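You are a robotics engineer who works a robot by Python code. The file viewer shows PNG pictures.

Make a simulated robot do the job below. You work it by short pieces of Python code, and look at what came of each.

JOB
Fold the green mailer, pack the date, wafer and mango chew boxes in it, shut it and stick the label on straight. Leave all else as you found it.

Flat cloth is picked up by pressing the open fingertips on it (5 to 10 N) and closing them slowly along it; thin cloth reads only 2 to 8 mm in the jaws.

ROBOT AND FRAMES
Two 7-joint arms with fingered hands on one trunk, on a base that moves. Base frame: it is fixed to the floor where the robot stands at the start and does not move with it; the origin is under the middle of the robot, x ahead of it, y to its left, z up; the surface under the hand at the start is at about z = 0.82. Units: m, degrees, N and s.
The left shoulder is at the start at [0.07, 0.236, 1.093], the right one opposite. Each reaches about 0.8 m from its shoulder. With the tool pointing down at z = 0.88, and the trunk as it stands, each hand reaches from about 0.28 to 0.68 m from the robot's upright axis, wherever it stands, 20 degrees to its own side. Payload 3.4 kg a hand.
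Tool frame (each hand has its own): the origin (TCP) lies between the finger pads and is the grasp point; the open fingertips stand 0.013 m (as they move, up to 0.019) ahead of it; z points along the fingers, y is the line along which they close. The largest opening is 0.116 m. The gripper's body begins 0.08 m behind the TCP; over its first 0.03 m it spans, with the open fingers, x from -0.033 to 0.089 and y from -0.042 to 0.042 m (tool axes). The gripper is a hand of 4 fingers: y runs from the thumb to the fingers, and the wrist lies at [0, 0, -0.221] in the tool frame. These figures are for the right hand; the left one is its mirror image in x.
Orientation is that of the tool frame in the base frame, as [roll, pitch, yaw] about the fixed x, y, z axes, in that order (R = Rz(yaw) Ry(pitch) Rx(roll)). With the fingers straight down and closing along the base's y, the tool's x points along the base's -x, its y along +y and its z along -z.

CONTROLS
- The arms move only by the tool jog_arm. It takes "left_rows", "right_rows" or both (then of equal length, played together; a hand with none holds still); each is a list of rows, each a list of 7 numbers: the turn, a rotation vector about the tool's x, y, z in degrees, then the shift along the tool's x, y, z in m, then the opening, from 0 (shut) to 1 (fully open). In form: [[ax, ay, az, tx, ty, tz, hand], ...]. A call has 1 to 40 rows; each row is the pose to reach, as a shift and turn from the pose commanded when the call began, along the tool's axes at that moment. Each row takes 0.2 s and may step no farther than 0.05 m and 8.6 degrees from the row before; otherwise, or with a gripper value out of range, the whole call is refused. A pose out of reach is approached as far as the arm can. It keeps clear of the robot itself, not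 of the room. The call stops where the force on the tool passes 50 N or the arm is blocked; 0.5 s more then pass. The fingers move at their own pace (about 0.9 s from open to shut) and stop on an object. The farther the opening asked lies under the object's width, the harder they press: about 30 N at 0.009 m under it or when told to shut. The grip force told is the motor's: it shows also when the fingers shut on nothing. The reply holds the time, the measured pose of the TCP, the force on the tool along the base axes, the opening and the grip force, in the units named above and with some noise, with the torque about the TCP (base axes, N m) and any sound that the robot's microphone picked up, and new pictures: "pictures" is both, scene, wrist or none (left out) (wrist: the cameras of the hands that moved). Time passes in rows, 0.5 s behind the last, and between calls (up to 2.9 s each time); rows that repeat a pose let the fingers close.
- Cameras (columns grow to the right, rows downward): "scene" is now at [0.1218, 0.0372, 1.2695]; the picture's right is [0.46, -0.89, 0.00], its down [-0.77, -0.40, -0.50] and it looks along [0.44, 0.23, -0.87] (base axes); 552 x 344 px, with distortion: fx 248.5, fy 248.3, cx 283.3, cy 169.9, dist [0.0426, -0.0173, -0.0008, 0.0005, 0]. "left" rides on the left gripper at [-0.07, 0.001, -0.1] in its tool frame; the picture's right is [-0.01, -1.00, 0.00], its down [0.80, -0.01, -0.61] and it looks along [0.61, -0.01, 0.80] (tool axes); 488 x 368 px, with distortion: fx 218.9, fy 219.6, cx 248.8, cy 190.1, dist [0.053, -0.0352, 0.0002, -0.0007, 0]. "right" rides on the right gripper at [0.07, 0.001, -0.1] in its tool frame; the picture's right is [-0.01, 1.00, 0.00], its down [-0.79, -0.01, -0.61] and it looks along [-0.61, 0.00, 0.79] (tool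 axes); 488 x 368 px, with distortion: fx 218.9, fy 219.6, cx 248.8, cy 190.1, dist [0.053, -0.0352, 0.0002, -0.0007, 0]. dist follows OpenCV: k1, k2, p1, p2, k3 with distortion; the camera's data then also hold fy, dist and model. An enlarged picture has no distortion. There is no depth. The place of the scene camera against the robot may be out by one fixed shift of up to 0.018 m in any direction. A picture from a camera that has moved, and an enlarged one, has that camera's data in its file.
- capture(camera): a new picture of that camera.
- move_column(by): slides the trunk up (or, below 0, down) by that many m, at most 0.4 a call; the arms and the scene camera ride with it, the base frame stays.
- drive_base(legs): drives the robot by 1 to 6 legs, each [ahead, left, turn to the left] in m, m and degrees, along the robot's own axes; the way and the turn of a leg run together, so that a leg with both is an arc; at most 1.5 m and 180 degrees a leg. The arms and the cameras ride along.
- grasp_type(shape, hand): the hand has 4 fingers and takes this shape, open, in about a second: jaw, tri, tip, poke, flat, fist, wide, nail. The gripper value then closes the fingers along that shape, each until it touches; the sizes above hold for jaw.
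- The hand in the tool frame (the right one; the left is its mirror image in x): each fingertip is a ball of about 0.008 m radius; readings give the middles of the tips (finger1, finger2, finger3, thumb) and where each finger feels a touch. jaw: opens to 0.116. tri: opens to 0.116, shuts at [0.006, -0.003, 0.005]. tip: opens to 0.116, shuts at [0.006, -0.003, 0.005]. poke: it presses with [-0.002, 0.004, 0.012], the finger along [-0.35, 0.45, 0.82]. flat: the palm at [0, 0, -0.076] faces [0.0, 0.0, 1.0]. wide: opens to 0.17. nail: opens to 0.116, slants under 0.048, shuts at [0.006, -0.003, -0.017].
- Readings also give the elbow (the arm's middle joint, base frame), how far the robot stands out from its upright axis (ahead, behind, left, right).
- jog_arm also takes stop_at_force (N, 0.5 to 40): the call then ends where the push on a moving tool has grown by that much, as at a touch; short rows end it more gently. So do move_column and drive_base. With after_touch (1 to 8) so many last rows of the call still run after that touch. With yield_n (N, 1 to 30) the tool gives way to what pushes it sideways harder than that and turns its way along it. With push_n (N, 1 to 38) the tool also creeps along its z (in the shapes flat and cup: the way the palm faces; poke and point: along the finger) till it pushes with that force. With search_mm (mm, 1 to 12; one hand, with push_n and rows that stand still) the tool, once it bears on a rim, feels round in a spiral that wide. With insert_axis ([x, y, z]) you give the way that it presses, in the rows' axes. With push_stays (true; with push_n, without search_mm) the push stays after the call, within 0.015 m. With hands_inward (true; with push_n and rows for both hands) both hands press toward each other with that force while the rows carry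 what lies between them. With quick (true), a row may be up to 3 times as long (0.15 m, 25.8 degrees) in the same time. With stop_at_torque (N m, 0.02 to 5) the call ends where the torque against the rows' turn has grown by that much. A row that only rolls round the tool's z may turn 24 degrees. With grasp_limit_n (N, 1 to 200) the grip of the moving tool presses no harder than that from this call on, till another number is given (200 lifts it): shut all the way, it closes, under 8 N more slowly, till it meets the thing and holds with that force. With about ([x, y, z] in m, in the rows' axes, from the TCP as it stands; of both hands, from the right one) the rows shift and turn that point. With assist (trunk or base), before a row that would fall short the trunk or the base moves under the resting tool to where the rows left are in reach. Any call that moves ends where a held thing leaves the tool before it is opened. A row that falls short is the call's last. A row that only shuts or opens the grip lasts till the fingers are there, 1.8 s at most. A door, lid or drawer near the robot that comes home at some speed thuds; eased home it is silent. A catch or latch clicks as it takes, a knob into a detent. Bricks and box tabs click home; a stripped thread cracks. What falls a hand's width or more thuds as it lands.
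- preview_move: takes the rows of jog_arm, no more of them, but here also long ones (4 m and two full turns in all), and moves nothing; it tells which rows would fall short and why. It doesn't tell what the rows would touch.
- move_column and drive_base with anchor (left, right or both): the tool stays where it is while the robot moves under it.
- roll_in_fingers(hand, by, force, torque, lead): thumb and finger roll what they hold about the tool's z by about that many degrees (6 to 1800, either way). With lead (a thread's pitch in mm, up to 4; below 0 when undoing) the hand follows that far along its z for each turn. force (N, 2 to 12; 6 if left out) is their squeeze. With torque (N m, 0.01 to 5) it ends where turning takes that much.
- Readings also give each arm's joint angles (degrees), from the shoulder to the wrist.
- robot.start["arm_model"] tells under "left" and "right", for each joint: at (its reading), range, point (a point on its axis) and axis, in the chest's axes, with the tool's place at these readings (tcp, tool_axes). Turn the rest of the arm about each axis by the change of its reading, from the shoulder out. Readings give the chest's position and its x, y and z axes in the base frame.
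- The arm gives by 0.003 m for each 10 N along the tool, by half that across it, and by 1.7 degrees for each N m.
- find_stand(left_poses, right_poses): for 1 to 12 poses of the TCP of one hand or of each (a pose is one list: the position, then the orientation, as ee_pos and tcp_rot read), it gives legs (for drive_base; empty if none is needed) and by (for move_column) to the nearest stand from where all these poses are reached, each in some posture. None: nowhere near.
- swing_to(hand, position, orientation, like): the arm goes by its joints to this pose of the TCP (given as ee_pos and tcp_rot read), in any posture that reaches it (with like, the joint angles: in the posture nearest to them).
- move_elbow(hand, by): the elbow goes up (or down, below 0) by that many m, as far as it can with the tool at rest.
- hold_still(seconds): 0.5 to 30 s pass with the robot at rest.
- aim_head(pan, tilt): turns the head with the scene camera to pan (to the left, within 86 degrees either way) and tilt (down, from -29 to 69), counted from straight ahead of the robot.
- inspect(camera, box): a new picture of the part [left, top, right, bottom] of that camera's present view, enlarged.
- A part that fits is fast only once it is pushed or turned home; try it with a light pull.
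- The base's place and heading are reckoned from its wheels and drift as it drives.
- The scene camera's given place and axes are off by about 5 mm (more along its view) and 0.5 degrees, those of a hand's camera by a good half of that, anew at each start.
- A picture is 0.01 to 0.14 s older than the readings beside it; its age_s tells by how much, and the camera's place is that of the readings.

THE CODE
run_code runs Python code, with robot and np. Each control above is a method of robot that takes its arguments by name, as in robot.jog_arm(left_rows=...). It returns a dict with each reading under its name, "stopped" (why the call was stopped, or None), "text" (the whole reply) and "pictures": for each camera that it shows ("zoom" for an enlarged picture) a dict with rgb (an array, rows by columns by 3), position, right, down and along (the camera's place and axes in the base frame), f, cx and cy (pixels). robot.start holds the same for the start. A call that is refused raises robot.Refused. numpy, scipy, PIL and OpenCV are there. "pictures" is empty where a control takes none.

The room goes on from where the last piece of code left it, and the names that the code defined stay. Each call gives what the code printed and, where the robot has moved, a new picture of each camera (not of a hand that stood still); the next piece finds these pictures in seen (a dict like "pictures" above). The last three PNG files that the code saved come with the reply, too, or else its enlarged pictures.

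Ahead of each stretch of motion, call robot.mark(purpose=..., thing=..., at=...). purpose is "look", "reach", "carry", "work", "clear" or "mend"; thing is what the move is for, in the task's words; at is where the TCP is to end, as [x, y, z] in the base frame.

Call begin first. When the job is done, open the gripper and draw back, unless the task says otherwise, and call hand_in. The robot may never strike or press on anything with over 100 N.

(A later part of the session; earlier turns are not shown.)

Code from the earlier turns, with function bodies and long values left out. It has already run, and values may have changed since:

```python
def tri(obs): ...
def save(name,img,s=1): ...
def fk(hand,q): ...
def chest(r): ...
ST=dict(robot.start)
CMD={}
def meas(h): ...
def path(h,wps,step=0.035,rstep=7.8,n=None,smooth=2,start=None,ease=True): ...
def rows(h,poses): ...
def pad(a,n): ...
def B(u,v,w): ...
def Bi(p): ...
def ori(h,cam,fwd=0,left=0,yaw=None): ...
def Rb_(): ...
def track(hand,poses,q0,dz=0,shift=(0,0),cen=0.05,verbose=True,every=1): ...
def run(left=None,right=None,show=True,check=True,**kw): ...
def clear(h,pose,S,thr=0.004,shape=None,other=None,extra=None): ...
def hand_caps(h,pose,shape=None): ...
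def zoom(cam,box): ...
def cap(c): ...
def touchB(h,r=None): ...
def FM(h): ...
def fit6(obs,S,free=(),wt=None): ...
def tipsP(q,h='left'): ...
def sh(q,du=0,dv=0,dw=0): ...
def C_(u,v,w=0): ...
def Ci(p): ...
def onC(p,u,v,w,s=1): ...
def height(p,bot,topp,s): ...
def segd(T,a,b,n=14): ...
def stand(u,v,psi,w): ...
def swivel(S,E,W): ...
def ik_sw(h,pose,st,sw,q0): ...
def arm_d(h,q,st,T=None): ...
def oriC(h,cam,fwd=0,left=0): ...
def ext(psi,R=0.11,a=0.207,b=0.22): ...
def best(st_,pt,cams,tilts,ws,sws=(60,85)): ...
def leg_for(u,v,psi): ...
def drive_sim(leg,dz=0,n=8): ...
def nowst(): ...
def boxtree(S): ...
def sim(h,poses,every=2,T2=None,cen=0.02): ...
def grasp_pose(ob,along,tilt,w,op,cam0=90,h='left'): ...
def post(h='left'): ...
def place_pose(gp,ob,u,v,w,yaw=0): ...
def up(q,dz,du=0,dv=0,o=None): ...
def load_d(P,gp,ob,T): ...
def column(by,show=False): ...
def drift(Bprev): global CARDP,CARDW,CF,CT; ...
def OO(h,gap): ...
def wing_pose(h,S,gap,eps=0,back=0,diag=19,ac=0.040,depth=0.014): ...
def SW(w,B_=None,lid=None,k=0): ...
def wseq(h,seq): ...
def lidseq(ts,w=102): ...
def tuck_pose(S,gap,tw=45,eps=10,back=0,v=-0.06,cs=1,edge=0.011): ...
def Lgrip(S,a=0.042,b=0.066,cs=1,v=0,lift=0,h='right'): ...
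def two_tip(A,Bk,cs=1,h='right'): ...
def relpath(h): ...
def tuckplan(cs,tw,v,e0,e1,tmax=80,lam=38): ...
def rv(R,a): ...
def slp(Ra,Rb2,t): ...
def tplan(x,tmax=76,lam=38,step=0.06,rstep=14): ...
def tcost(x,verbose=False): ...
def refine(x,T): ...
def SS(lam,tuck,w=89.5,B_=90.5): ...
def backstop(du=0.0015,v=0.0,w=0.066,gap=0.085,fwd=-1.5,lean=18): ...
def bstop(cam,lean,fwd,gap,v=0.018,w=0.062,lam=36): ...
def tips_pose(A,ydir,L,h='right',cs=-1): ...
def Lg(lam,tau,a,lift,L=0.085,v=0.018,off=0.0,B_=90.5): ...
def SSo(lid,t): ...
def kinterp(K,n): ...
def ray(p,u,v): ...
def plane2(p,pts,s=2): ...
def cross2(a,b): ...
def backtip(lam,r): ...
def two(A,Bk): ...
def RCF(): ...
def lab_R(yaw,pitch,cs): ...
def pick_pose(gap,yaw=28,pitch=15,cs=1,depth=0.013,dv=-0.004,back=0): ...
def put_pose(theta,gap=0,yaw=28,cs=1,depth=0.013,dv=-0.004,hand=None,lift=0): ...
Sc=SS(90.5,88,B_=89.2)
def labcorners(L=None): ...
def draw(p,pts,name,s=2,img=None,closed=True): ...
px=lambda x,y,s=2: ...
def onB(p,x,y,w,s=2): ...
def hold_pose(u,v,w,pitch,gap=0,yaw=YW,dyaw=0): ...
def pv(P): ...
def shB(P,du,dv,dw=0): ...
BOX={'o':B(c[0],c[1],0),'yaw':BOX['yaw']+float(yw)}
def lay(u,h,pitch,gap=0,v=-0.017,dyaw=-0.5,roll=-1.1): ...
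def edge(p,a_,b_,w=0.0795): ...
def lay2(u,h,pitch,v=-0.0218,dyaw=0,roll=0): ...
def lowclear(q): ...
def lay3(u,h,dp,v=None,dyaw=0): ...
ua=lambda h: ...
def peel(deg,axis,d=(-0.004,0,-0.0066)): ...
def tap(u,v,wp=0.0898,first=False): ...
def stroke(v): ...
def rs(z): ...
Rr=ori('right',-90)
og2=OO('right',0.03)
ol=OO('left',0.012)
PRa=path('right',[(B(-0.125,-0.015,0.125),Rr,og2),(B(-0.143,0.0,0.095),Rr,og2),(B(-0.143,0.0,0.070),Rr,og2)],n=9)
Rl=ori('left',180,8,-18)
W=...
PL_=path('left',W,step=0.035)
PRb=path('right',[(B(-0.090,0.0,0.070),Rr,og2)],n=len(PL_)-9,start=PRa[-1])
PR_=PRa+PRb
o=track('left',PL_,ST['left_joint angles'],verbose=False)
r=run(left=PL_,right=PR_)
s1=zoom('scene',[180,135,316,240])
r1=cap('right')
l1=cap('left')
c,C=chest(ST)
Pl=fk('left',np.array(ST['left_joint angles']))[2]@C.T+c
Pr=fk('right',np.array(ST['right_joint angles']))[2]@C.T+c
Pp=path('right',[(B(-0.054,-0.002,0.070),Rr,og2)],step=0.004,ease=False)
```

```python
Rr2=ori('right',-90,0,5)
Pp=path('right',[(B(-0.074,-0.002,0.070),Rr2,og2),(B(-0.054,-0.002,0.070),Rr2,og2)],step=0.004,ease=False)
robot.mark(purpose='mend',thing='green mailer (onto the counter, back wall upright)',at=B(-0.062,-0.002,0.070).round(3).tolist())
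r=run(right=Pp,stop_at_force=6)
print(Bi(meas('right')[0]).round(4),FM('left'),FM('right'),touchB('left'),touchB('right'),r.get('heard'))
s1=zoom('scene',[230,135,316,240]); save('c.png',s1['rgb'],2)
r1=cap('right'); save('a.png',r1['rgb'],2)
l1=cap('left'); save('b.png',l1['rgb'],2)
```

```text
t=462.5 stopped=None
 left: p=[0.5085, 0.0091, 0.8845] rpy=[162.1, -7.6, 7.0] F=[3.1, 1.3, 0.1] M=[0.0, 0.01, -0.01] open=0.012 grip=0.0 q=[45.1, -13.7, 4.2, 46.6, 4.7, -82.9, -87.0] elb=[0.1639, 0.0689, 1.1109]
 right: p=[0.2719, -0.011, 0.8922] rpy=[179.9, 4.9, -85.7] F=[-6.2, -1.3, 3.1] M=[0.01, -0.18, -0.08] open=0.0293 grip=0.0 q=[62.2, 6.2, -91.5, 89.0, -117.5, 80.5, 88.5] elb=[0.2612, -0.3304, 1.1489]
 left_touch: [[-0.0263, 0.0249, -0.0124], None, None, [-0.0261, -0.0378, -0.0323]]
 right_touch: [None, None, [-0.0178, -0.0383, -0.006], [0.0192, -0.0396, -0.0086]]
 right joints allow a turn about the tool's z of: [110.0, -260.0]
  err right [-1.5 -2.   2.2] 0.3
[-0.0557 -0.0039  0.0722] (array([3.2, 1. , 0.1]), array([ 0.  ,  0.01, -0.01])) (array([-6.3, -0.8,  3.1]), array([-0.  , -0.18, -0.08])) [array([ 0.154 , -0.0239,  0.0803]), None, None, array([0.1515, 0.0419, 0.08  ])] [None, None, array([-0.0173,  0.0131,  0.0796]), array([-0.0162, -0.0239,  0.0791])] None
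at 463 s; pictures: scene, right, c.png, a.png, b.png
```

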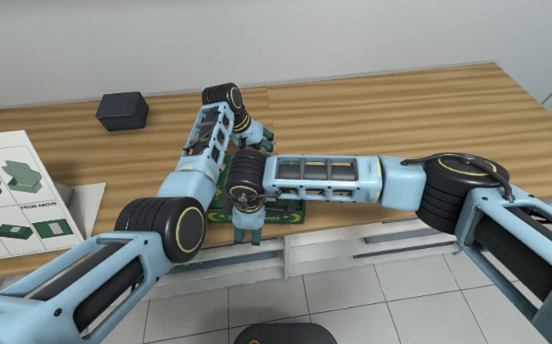

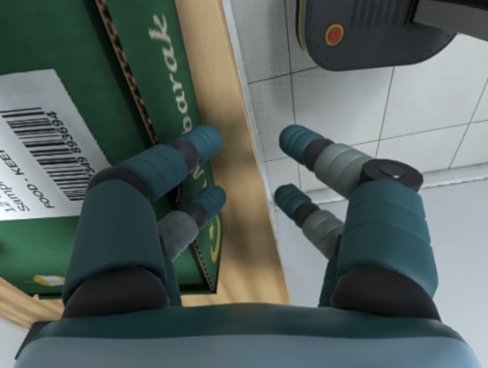

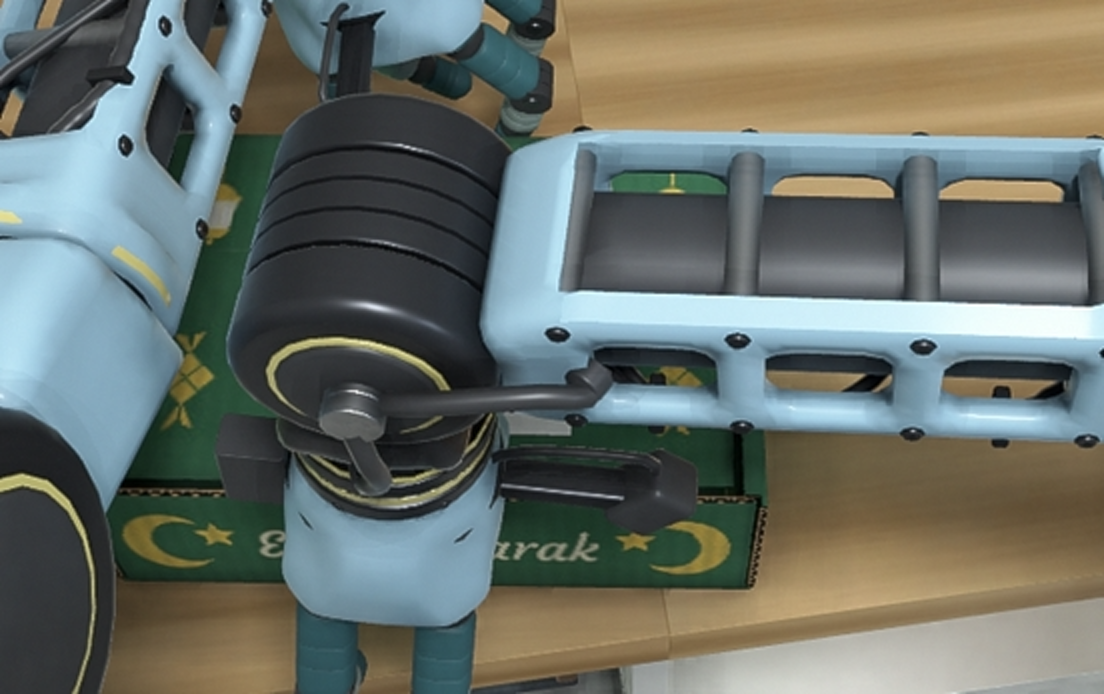

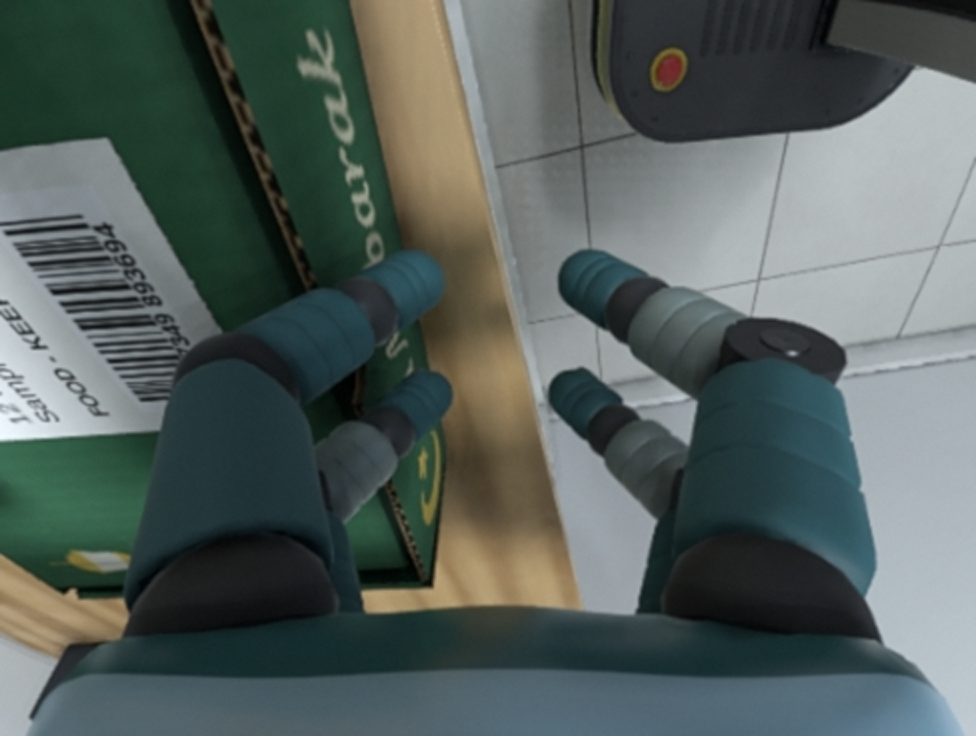

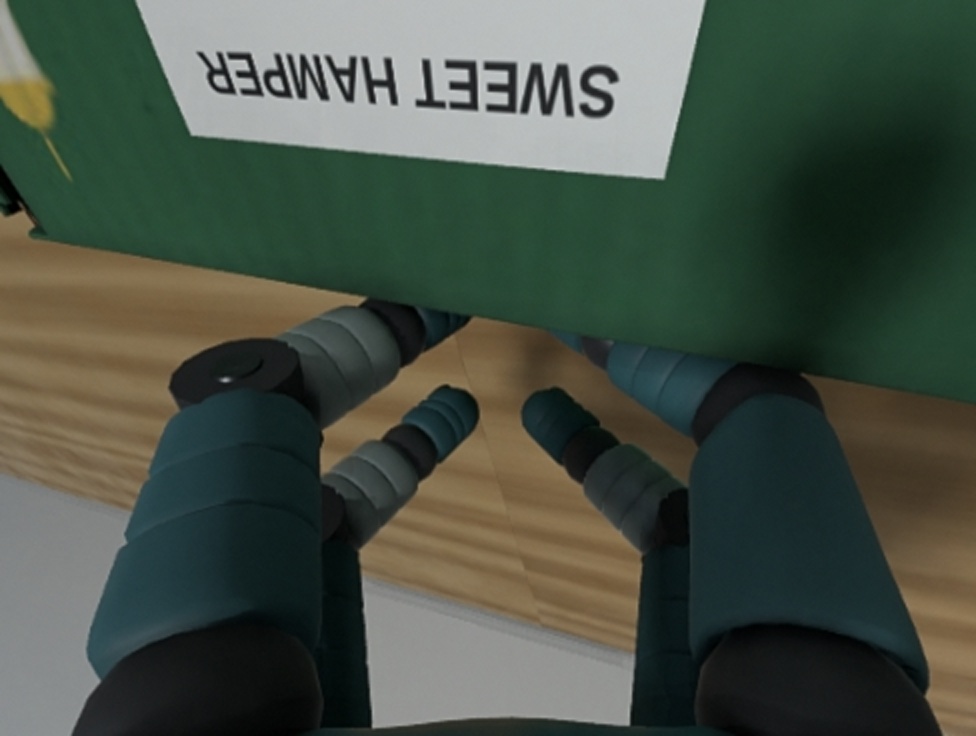

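```python
z1=zoom('left',[0,70,70,140]); z2=zoom('scene',[288,198,312,228]); z3=zoom('right',[0,260,110,320]); z4=zoom('right',[160,240,250,310])
save('a.png',z1['rgb'],2); save('b.png',z2['rgb'],2)
save('c.png',np.hstack([z3['rgb'],z4['rgb']]),1)
print(z1['rgb'].shape,z2['rgb'].shape,z3['rgb'].shape)
```

```text
(372, 488, 3) (347, 552, 3) (372, 488, 3)
at 463 s; pictures: a.png, b.png, c.png
```

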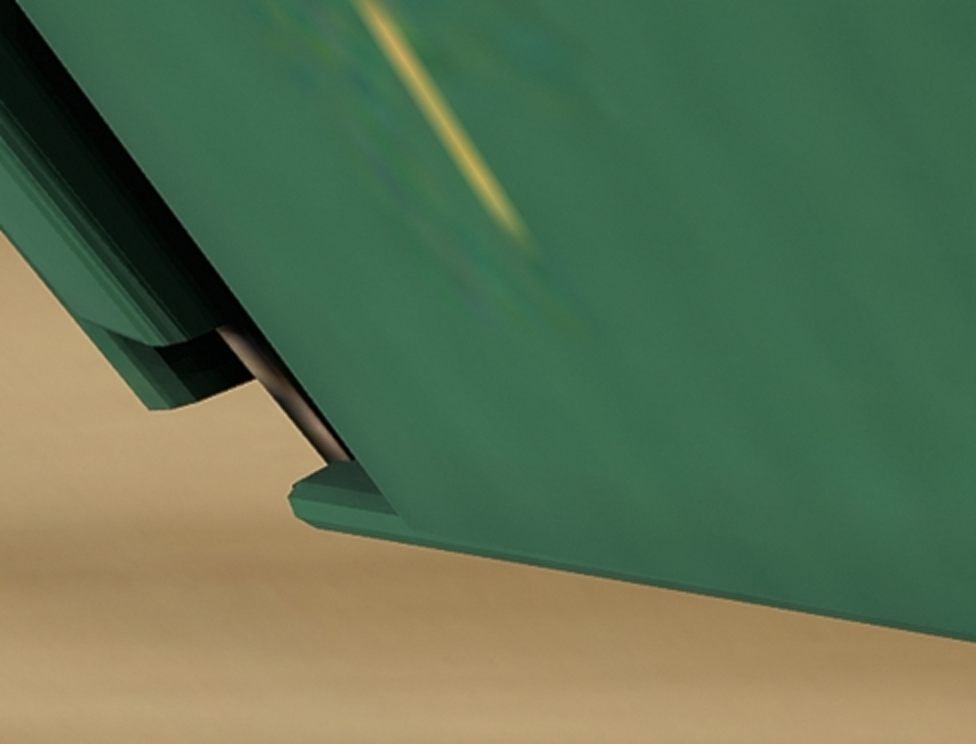

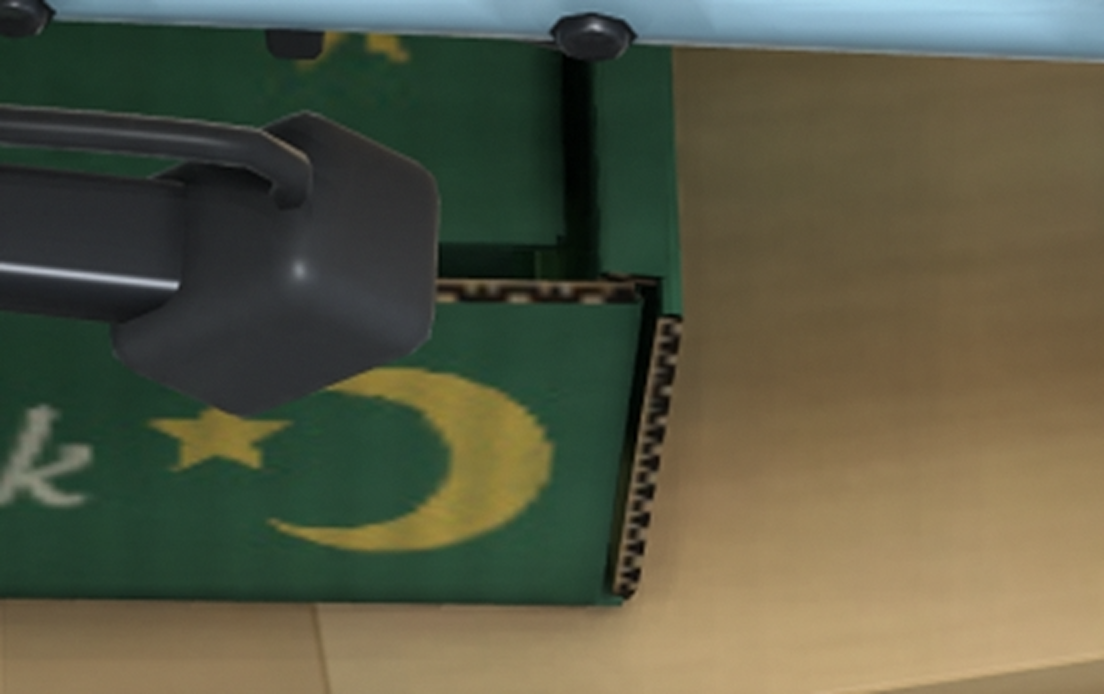

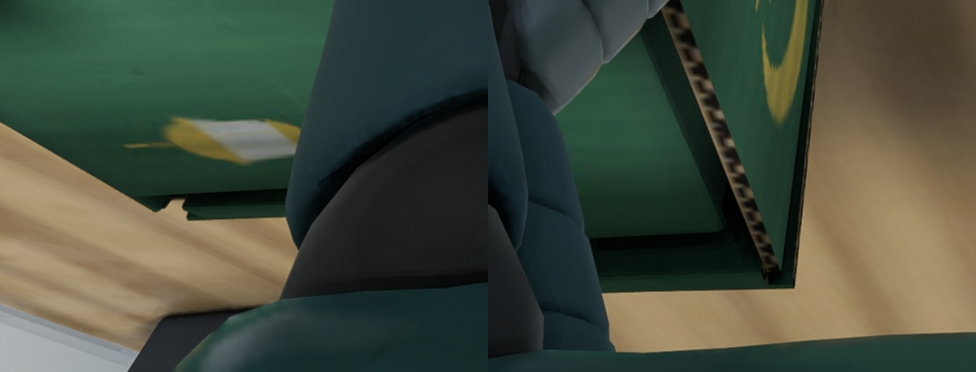

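```python
def backlean():
    pass
A=onB(z1,160,410,0.080); Bk=onB(z1,318,528,0.080); S_=onB(z1,160,346,0.0815)
print(A.round(4),Bk.round(4),S_.round(4),'stand-out mm',round((Bk[0]-A[0])*1000,1))
print(FM('left'),FM('right'))
```

```text
[ 0.1531 -0.1325  0.08  ] [ 0.1585 -0.1271  0.08  ] [ 0.1481 -0.1249  0.0815] stand-out mm 5.4
(array([3.2, 1. , 0.1]), array([ 0.  ,  0.01, -0.01])) (array([-6.3, -0.8,  3.1]), array([-0.  , -0.18, -0.08]))
at 463 s; pictures: none, as the robot has not moved
```

```python
Pp=path('right',[sh(CMD['right'],0.0065,0,0)],step=0.0022,ease=False)
r=run(right=Pp,stop_at_force=5)
print(Bi(meas('right')[0]).round(4),FM('left'),FM('right'),touchB('left'),touchB('right'),r.get('heard'))
z1=zoom('left',[0,70,70,140]); z2=zoom('scene',[288,198,312,228]); z3=zoom('right',[0,260,110,320]); z4=zoom('right',[160,240,250,310])
save('a.png',z1['rgb'],2); save('b.png',z2['rgb'],2)
save('c.png',np.hstack([z3['rgb'],z4['rgb']]),1)
```

```text
t=463.6 stopped=None
 left: p=[0.509, 0.0092, 0.8848] rpy=[162.2, -7.8, 7.1] F=[6.2, 1.1, -0.2] M=[-0.01, 0.07, -0.05] open=0.012 grip=0.1 q=[45.3, -13.7, 4.2, 46.4, 4.7, -82.8, -87.0] elb=[0.167, 0.0673, 1.1132]
 right: p=[0.2788, -0.0097, 0.8919] rpy=[179.8, 5.0, -85.7] F=[-7.1, -1.8, 2.8] M=[0.05, -0.2, -0.1] open=0.0308 grip=0.1 q=[62.4, 6.2, -91.2, 88.1, -117.2, 80.2, 87.4] elb=[0.2625, -0.3325, 1.1556]
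 left_touch: [[-0.026, 0.0255, -0.0127], None, None, [-0.0255, -0.0379, -0.0317]]
 right_touch: [None, None, [-0.0188, -0.0377, -0.0064], [0.0198, -0.04, -0.0088]]
 right joints allow a turn about the tool's z of: [110.0, -260.0]
  err right [-1.1 -1.2  1.9] 0.3
[-0.0487 -0.0031  0.0719] (array([ 6.3,  0.6, -0.2]), array([-0.  ,  0.07, -0.05])) (array([-7.2, -1.2,  2.8]), array([ 0.03, -0.2 , -0.1 ])) [array([ 0.1547, -0.0244,  0.081 ]), None, None, array([0.1525, 0.0418, 0.0798])] [None, None, array([-0.0109,  0.0148,  0.0798]), array([-0.0088, -0.0238,  0.0788])] None
at 464 s; pictures: scene, right, a.png, b.png, c.png
```

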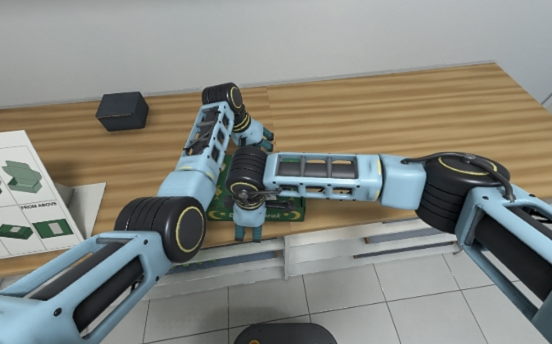

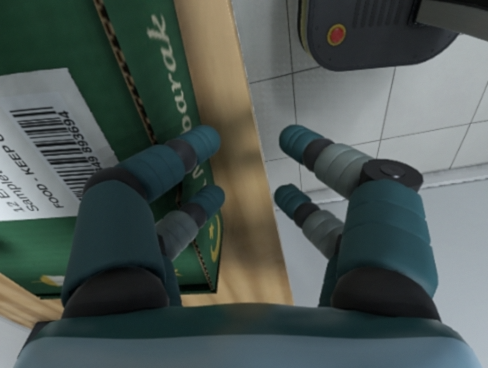

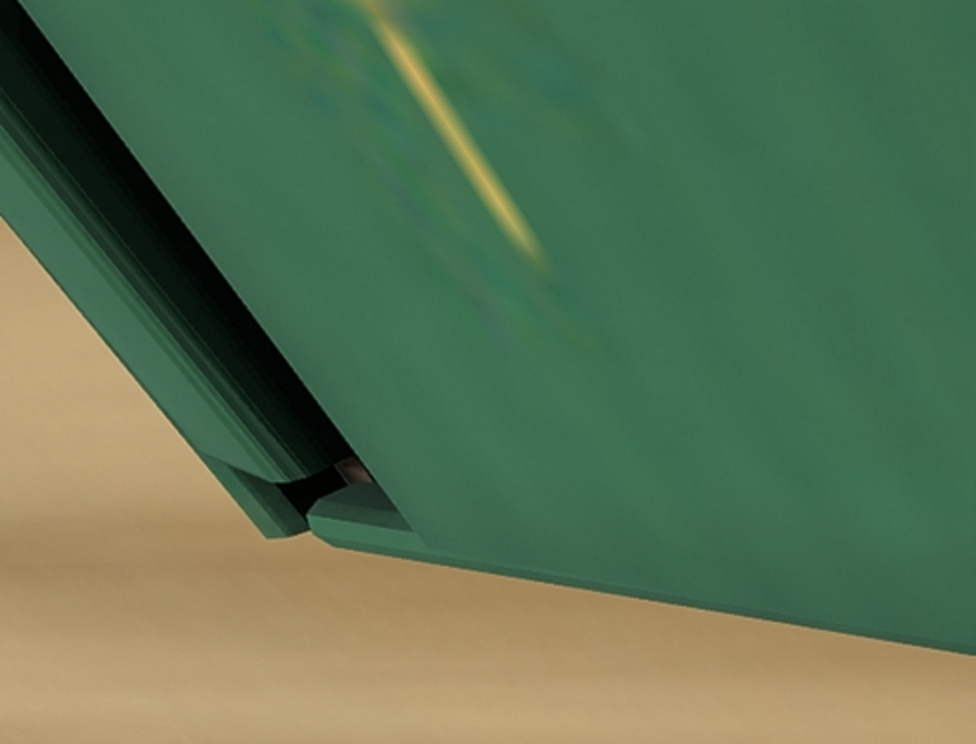

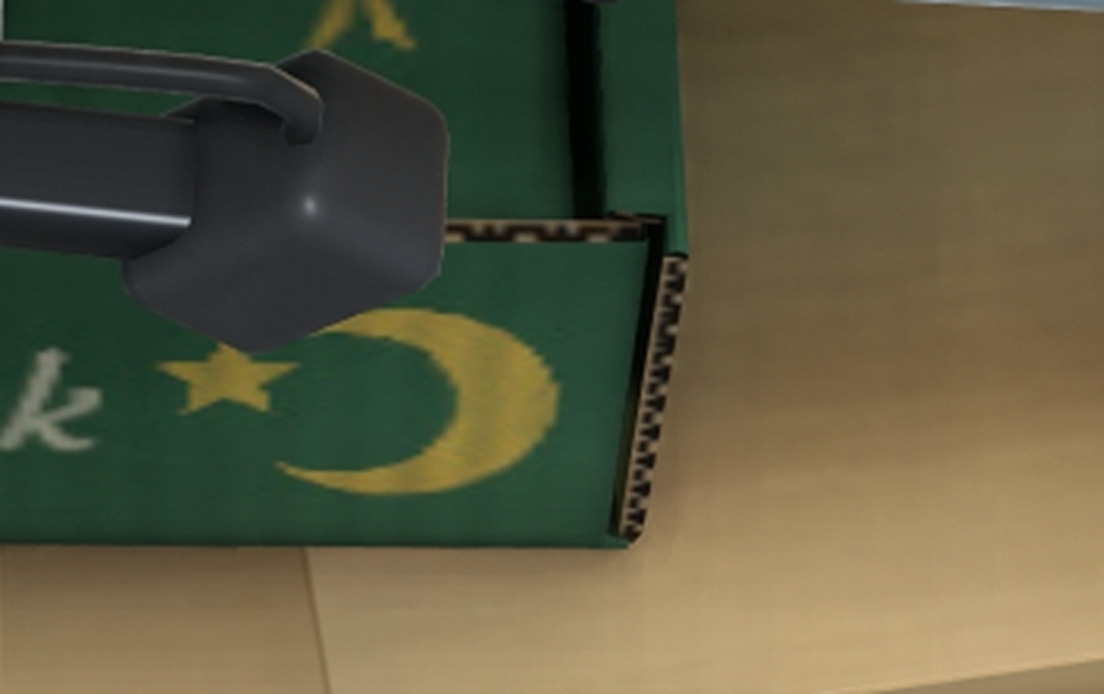

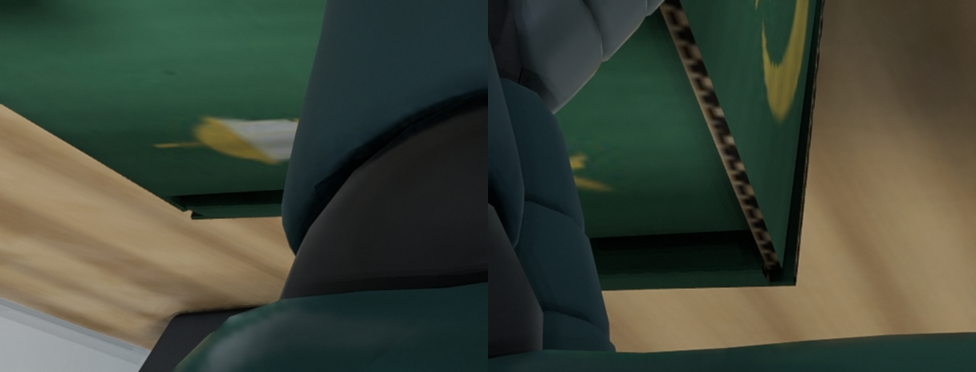

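```python
BOX2=dict(BOX); BOX['o']=B(0.073,0,0)
Rl_=CMD['left'][1]; pl=Bi(CMD['left'][0]); pr=Bi(CMD['right'][0]); print(pl.round(3),pr.round(3))
Rl_end=ori('left',150,12,-18)
PLo=path('left',[(B(pl[0]+0.010,pl[1],pl[2]+0.002),Rl_,ol),(B(pl[0]+0.014,pl[1]+0.012,0.115),Rl_,ol),(B(0.09,0.09,0.165),slp(Rl_,Rl_end,0.4),OO('left',0.05)),(B(0.04,0.235,0.185),Rl_end,OO('left',0.116))],step=0.028)
PRo=path('right',[(B(pr[0]-0.012,pr[1],pr[2]+0.002),Rr2,og2),(B(pr[0]-0.018,pr[1]-0.012,0.115),Rr2,og2),(B(-0.135,-0.10,0.16),Rr2,OO('right',0.06)),(B(-0.115,-0.27,0.185),Rr,1.0)],step=0.028)
n=max(len(PLo),len(PRo)); PLo=pad(PLo,n); PRo=pad(PRo,n)
print(n,robot.preview_move(left_rows=rows('left',PLo),right_rows=rows('right',PRo))['text'].split('\n')[0][:200])
for ql,qr in zip(PLo,PRo): print(Bi(ql[0]).round(3),clear('left',ql,Sc,0.012)[:60],'|',Bi(qr[0]).round(3),clear('right',qr,Sc,0.012)[:60])
o=sim('left',PLo,every=3)
```

```text
[ 0.108 -0.003  0.064] [-0.12  -0.002  0.07 ]
13 every row is in reach
[ 0.118 -0.002  0.068] thprox/B:2.7 thprox/lid:2.7 thdist/B:3.1 thdist/lid:3.1 f1di | [-0.133 -0.002  0.073] thdist/F:2.8 f3dist/F:4.6 thdist/lid:9.8 thdist/tuck:9.8 f3d
[0.12  0.004 0.094] thtip/B:10.8 thtip/lid:10.8 thdist/B:11.3 thdist/lid:11.3 | [-0.136 -0.01   0.099] 
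[0.121 0.013 0.117]  | [-0.138 -0.024  0.12 ] 
[0.112 0.034 0.13 ]  | [-0.137 -0.048  0.133] 
[0.104 0.055 0.144]  | [-0.136 -0.072  0.145] 
[0.095 0.077 0.157]  | [-0.135 -0.096  0.158] 
[0.087 0.099 0.166]  | [-0.132 -0.123  0.163] 
[0.078 0.124 0.17 ]  | [-0.129 -0.149  0.167] 
[0.07  0.149 0.173]  | [-0.126 -0.176  0.171] 
[0.061 0.174 0.177]  | [-0.123 -0.203  0.175] 
[0.053 0.199 0.18 ]  | [-0.12  -0.23   0.179] 
[0.044 0.223 0.183]  | [-0.117 -0.257  0.183] 
[0.04  0.235 0.185]  | [-0.115 -0.27   0.185] 
0 [ 0.186 -0.05   0.068] [49, -10, -4, 40, 14, -80, -84] e 0 sw -4 card [335, 326, 347, 347] 
3 [ 0.188 -0.013  0.13 ] [48, 1, -15, 57, 28, -92, -81] e 0 sw 12 card [296, 291, 318, 318] 
6 [0.178 0.056 0.166] [46, 20, -27, 73, 49, -94, -84] e 0 sw 33 card [238, 229, 260, 260] 
9 [0.17  0.134 0.177] [46, 39, -34, 81, 66, -89, -93] e 0 sw 50 card [224, 176, 191, 191] 
12 [0.163 0.199 0.185] [46, 51, -37, 83, 76, -85, -105] e 0 sw 61 card [243, 143, 141, 135]
at 464 s; pictures: scene
```

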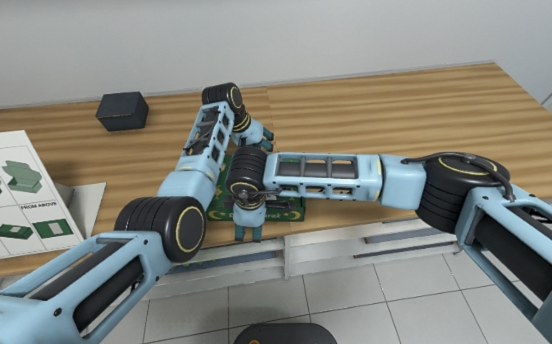

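```python
PLo=[sh(CMD['left'],0.005,0,0)]+[sh(PLo[0],0.002,0,0)]+PLo[1:]; PRo=[sh(CMD['right'],-0.007,0,0)]+[sh(PRo[0],-0.002,0,0)]+PRo[1:]
robot.mark(purpose='clear',thing='green mailer',at=PRo[-1][0].round(3).tolist())
r=run(left=PLo,right=PRo)
print(r.get('heard'))
s1=zoom('scene',[190,135,320,230]); save('c.png',s1['rgb'],2)
r1=cap('right'); save('a.png',r1['rgb'],2)
l1=cap('left'); save('b.png',l1['rgb'],2)
```

```text
t=467.0 stopped=None
 left: p=[0.4214, 0.2403, 1.0034] rpy=[169.9, -18.9, -21.6] F=[0.5, 0.8, 0.0] M=[-0.01, 0.02, 0.02] open=0.1158 grip=0.2 q=[35.8, 11.6, 12.8, 83.9, 24.5, -113.7, -127.4] elb=[0.1174, 0.1876, 1.0795]
 right: p=[0.3058, -0.2765, 1.0054] rpy=[179.9, 0.3, -85.6] F=[0.1, -0.2, 0.2] M=[0.01, 0.01, 0.03] open=0.1157 grip=0.0 q=[69.2, 60.3, -78.3, 129.2, -102.0, 91.1, 71.9] elb=[0.2031, -0.566, 1.2271]
 left joints allow a turn about the tool's z of: [60.0, -300.0]
 right joints allow a turn about the tool's z of: [100.0, -240.0]
  err left [ 0.5 -0.3 -1.6] 0.3
  err right [-1.  -1.3  0.4] 0.4
None
at 467 s; pictures: scene, right, left, c.png, a.png, b.png
```

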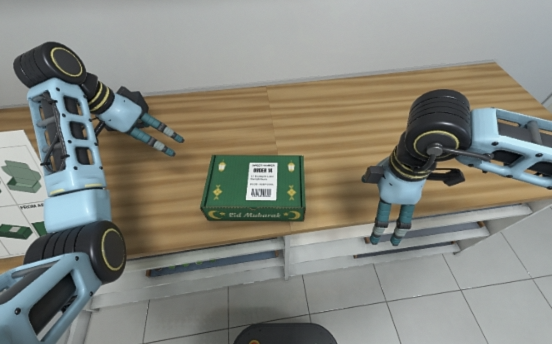

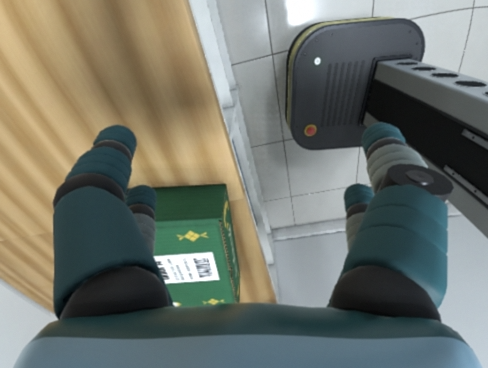

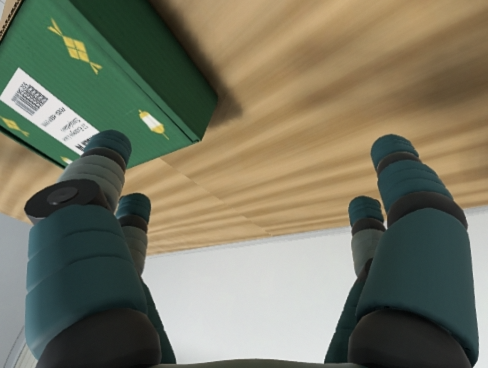

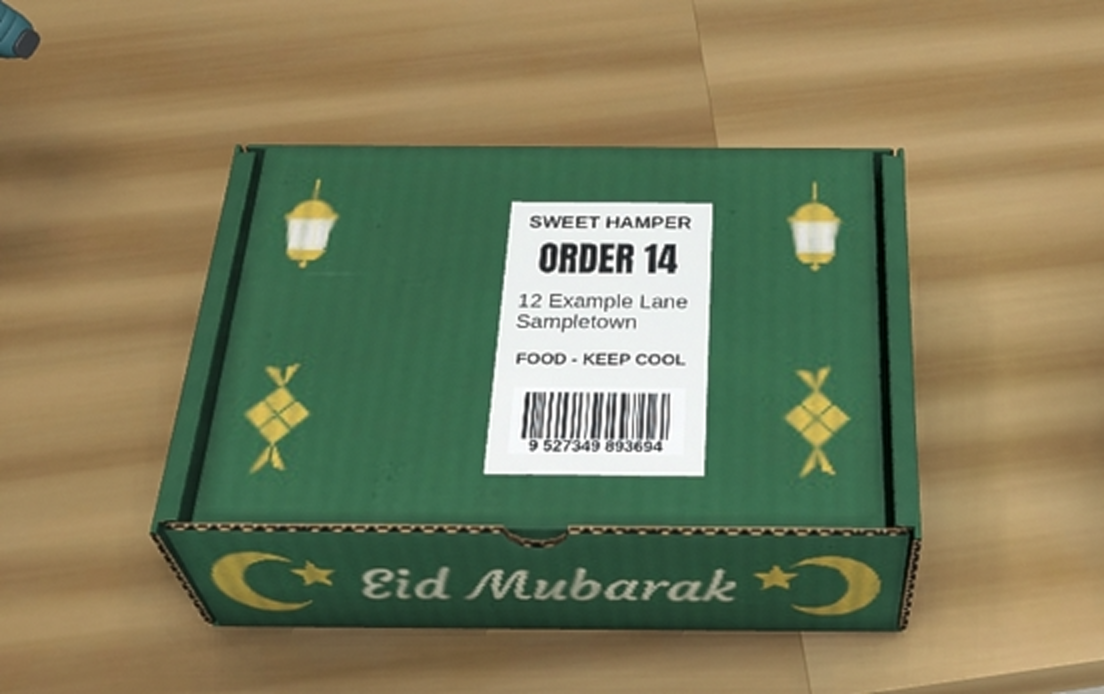

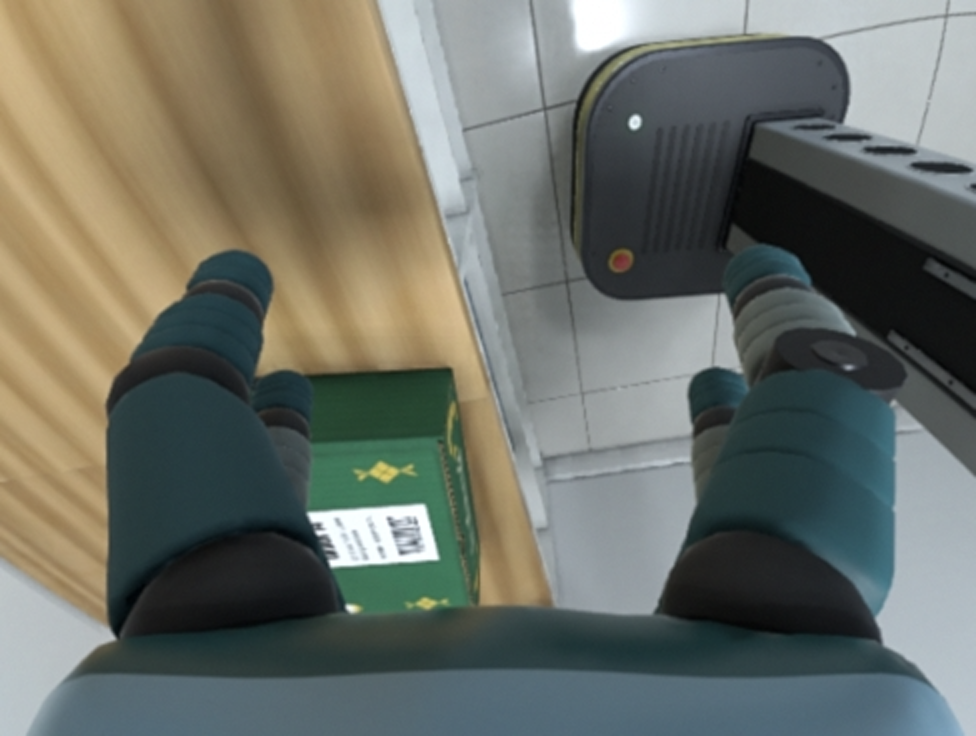

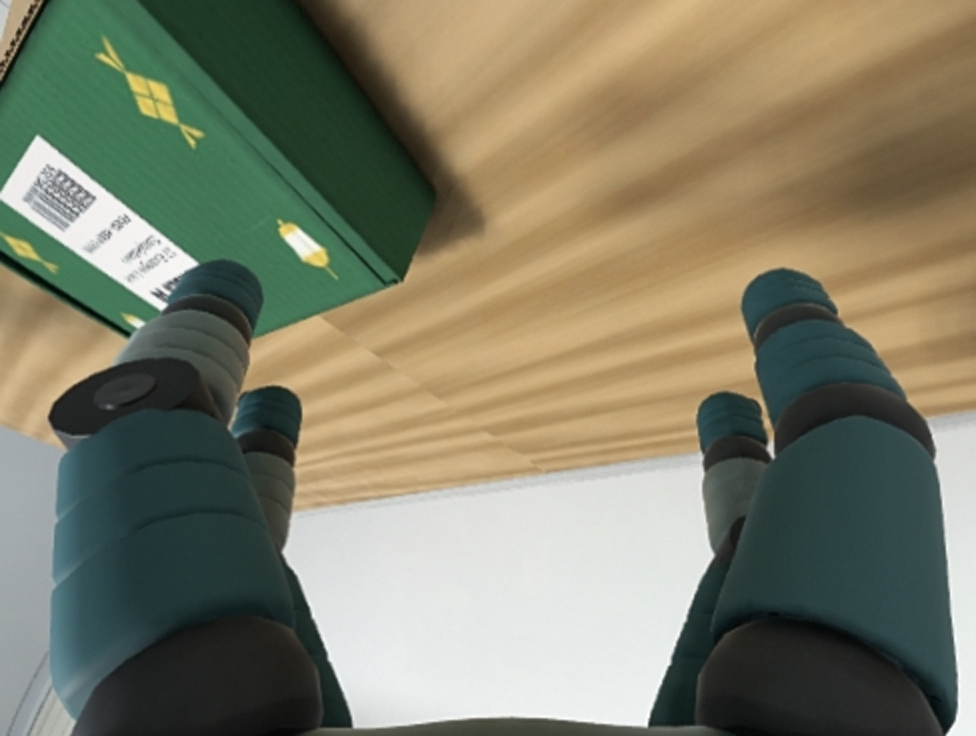

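```python
def yaw_(p,a_,b_,w=0.080):
    A,Bq=onB(p,*a_,w),onB(p,*b_,w); d=A-Bq; return round(float(np.degrees(np.arctan2(d[1],d[0]))),2),round(float(np.linalg.norm(d)),4)
print('label far',yaw_(s1,(512,202),(713,204)),'near',yaw_(s1,(484,473),(704,476)),'left',yaw_(s1,(512,202),(484,473)),'right',yaw_(s1,(713,204),(704,476)))
print('lid back',yaw_(s1,(265,146),(874,151)),'rim',yaw_(s1,(160,526),(908,532)),'lid left',yaw_(s1,(265,148),(193,519)),'lid right',yaw_(s1,(874,152),(885,524)))
for nm,a_,b_ in [('NL',(484,473),(39,135)),('NR',(704,476),(0,193))]:
    X,res=tri([(s1,*px(*a_)),(l1,*px(*b_))]); print(nm,Bi(X).round(4),res.round(4))
print('foot FR CF',Ci(B(*onB(s1,903,631,0.0))).round(3))
zc=zoom('scene',[0,125,110,262]); save('a.png',zc['rgb'],2)
zl=zoom('left',[0,0,230,175]); save('b.png',zl['rgb'],2)
zr=zoom('right',[140,170,270,310]); save('c.png',zr['rgb'],2)
```

```text
label far (92.48, 0.0772) near (92.35, 0.0765) left (2.93, 0.1165) right (2.6, 0.1166)
lid back (92.58, 0.2389) rim (92.73, 0.2552) lid left (3.32, 0.1604) lid right (2.6, 0.16)
NL [-0.0633  0.0183  0.077 ] [0.0012 0.0012]
NR [-0.0602 -0.0582  0.0752] [0.0021 0.0021]
foot FR CF [-0.037 -0.133  0.   ]
at 467 s; pictures: a.png, b.png, c.png
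```

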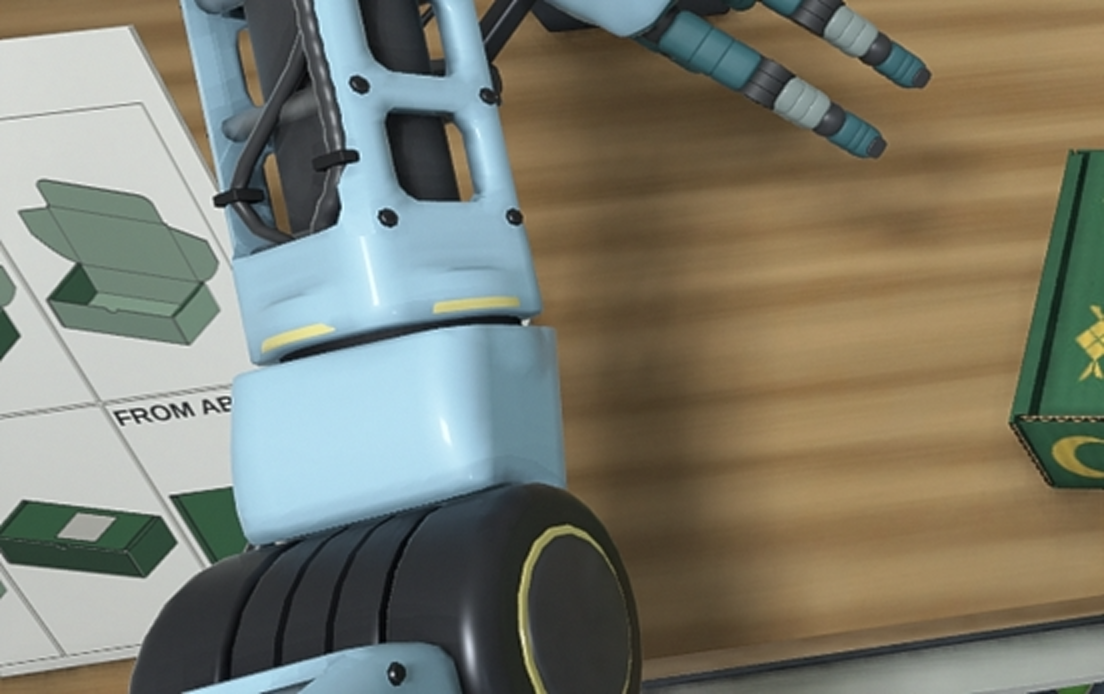

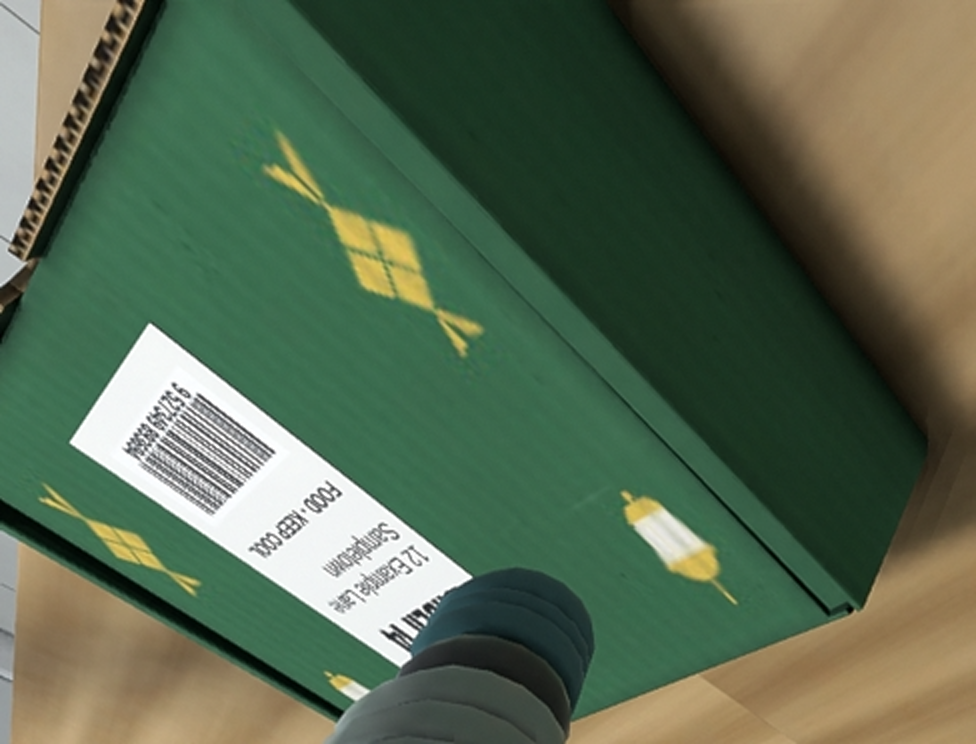

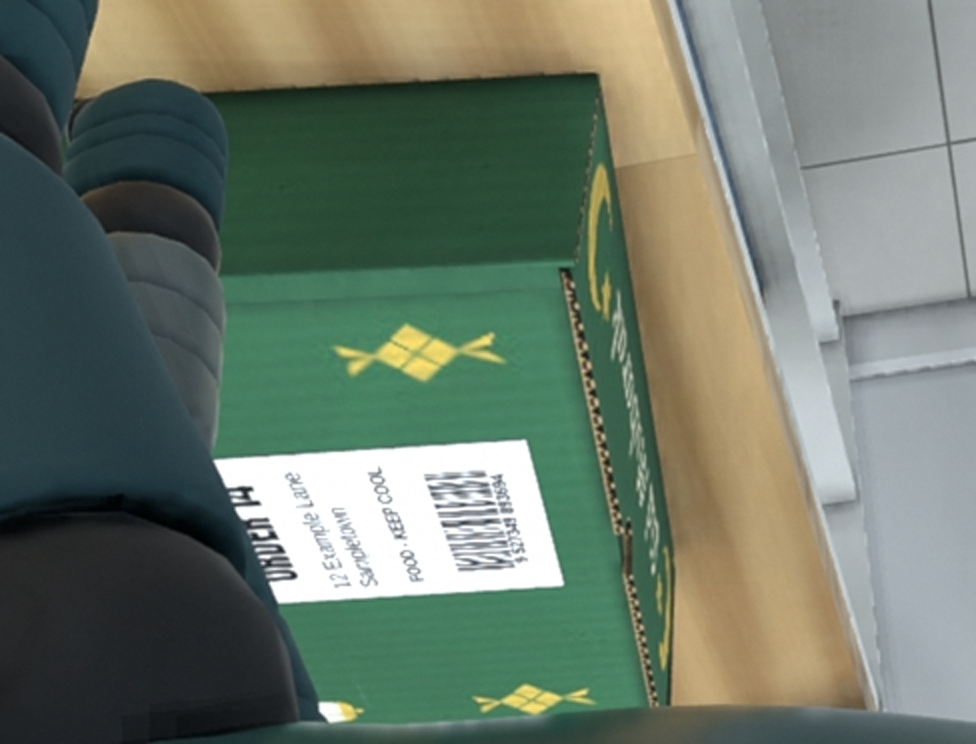

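Request:
hand_in()

```text
Handed in.
```

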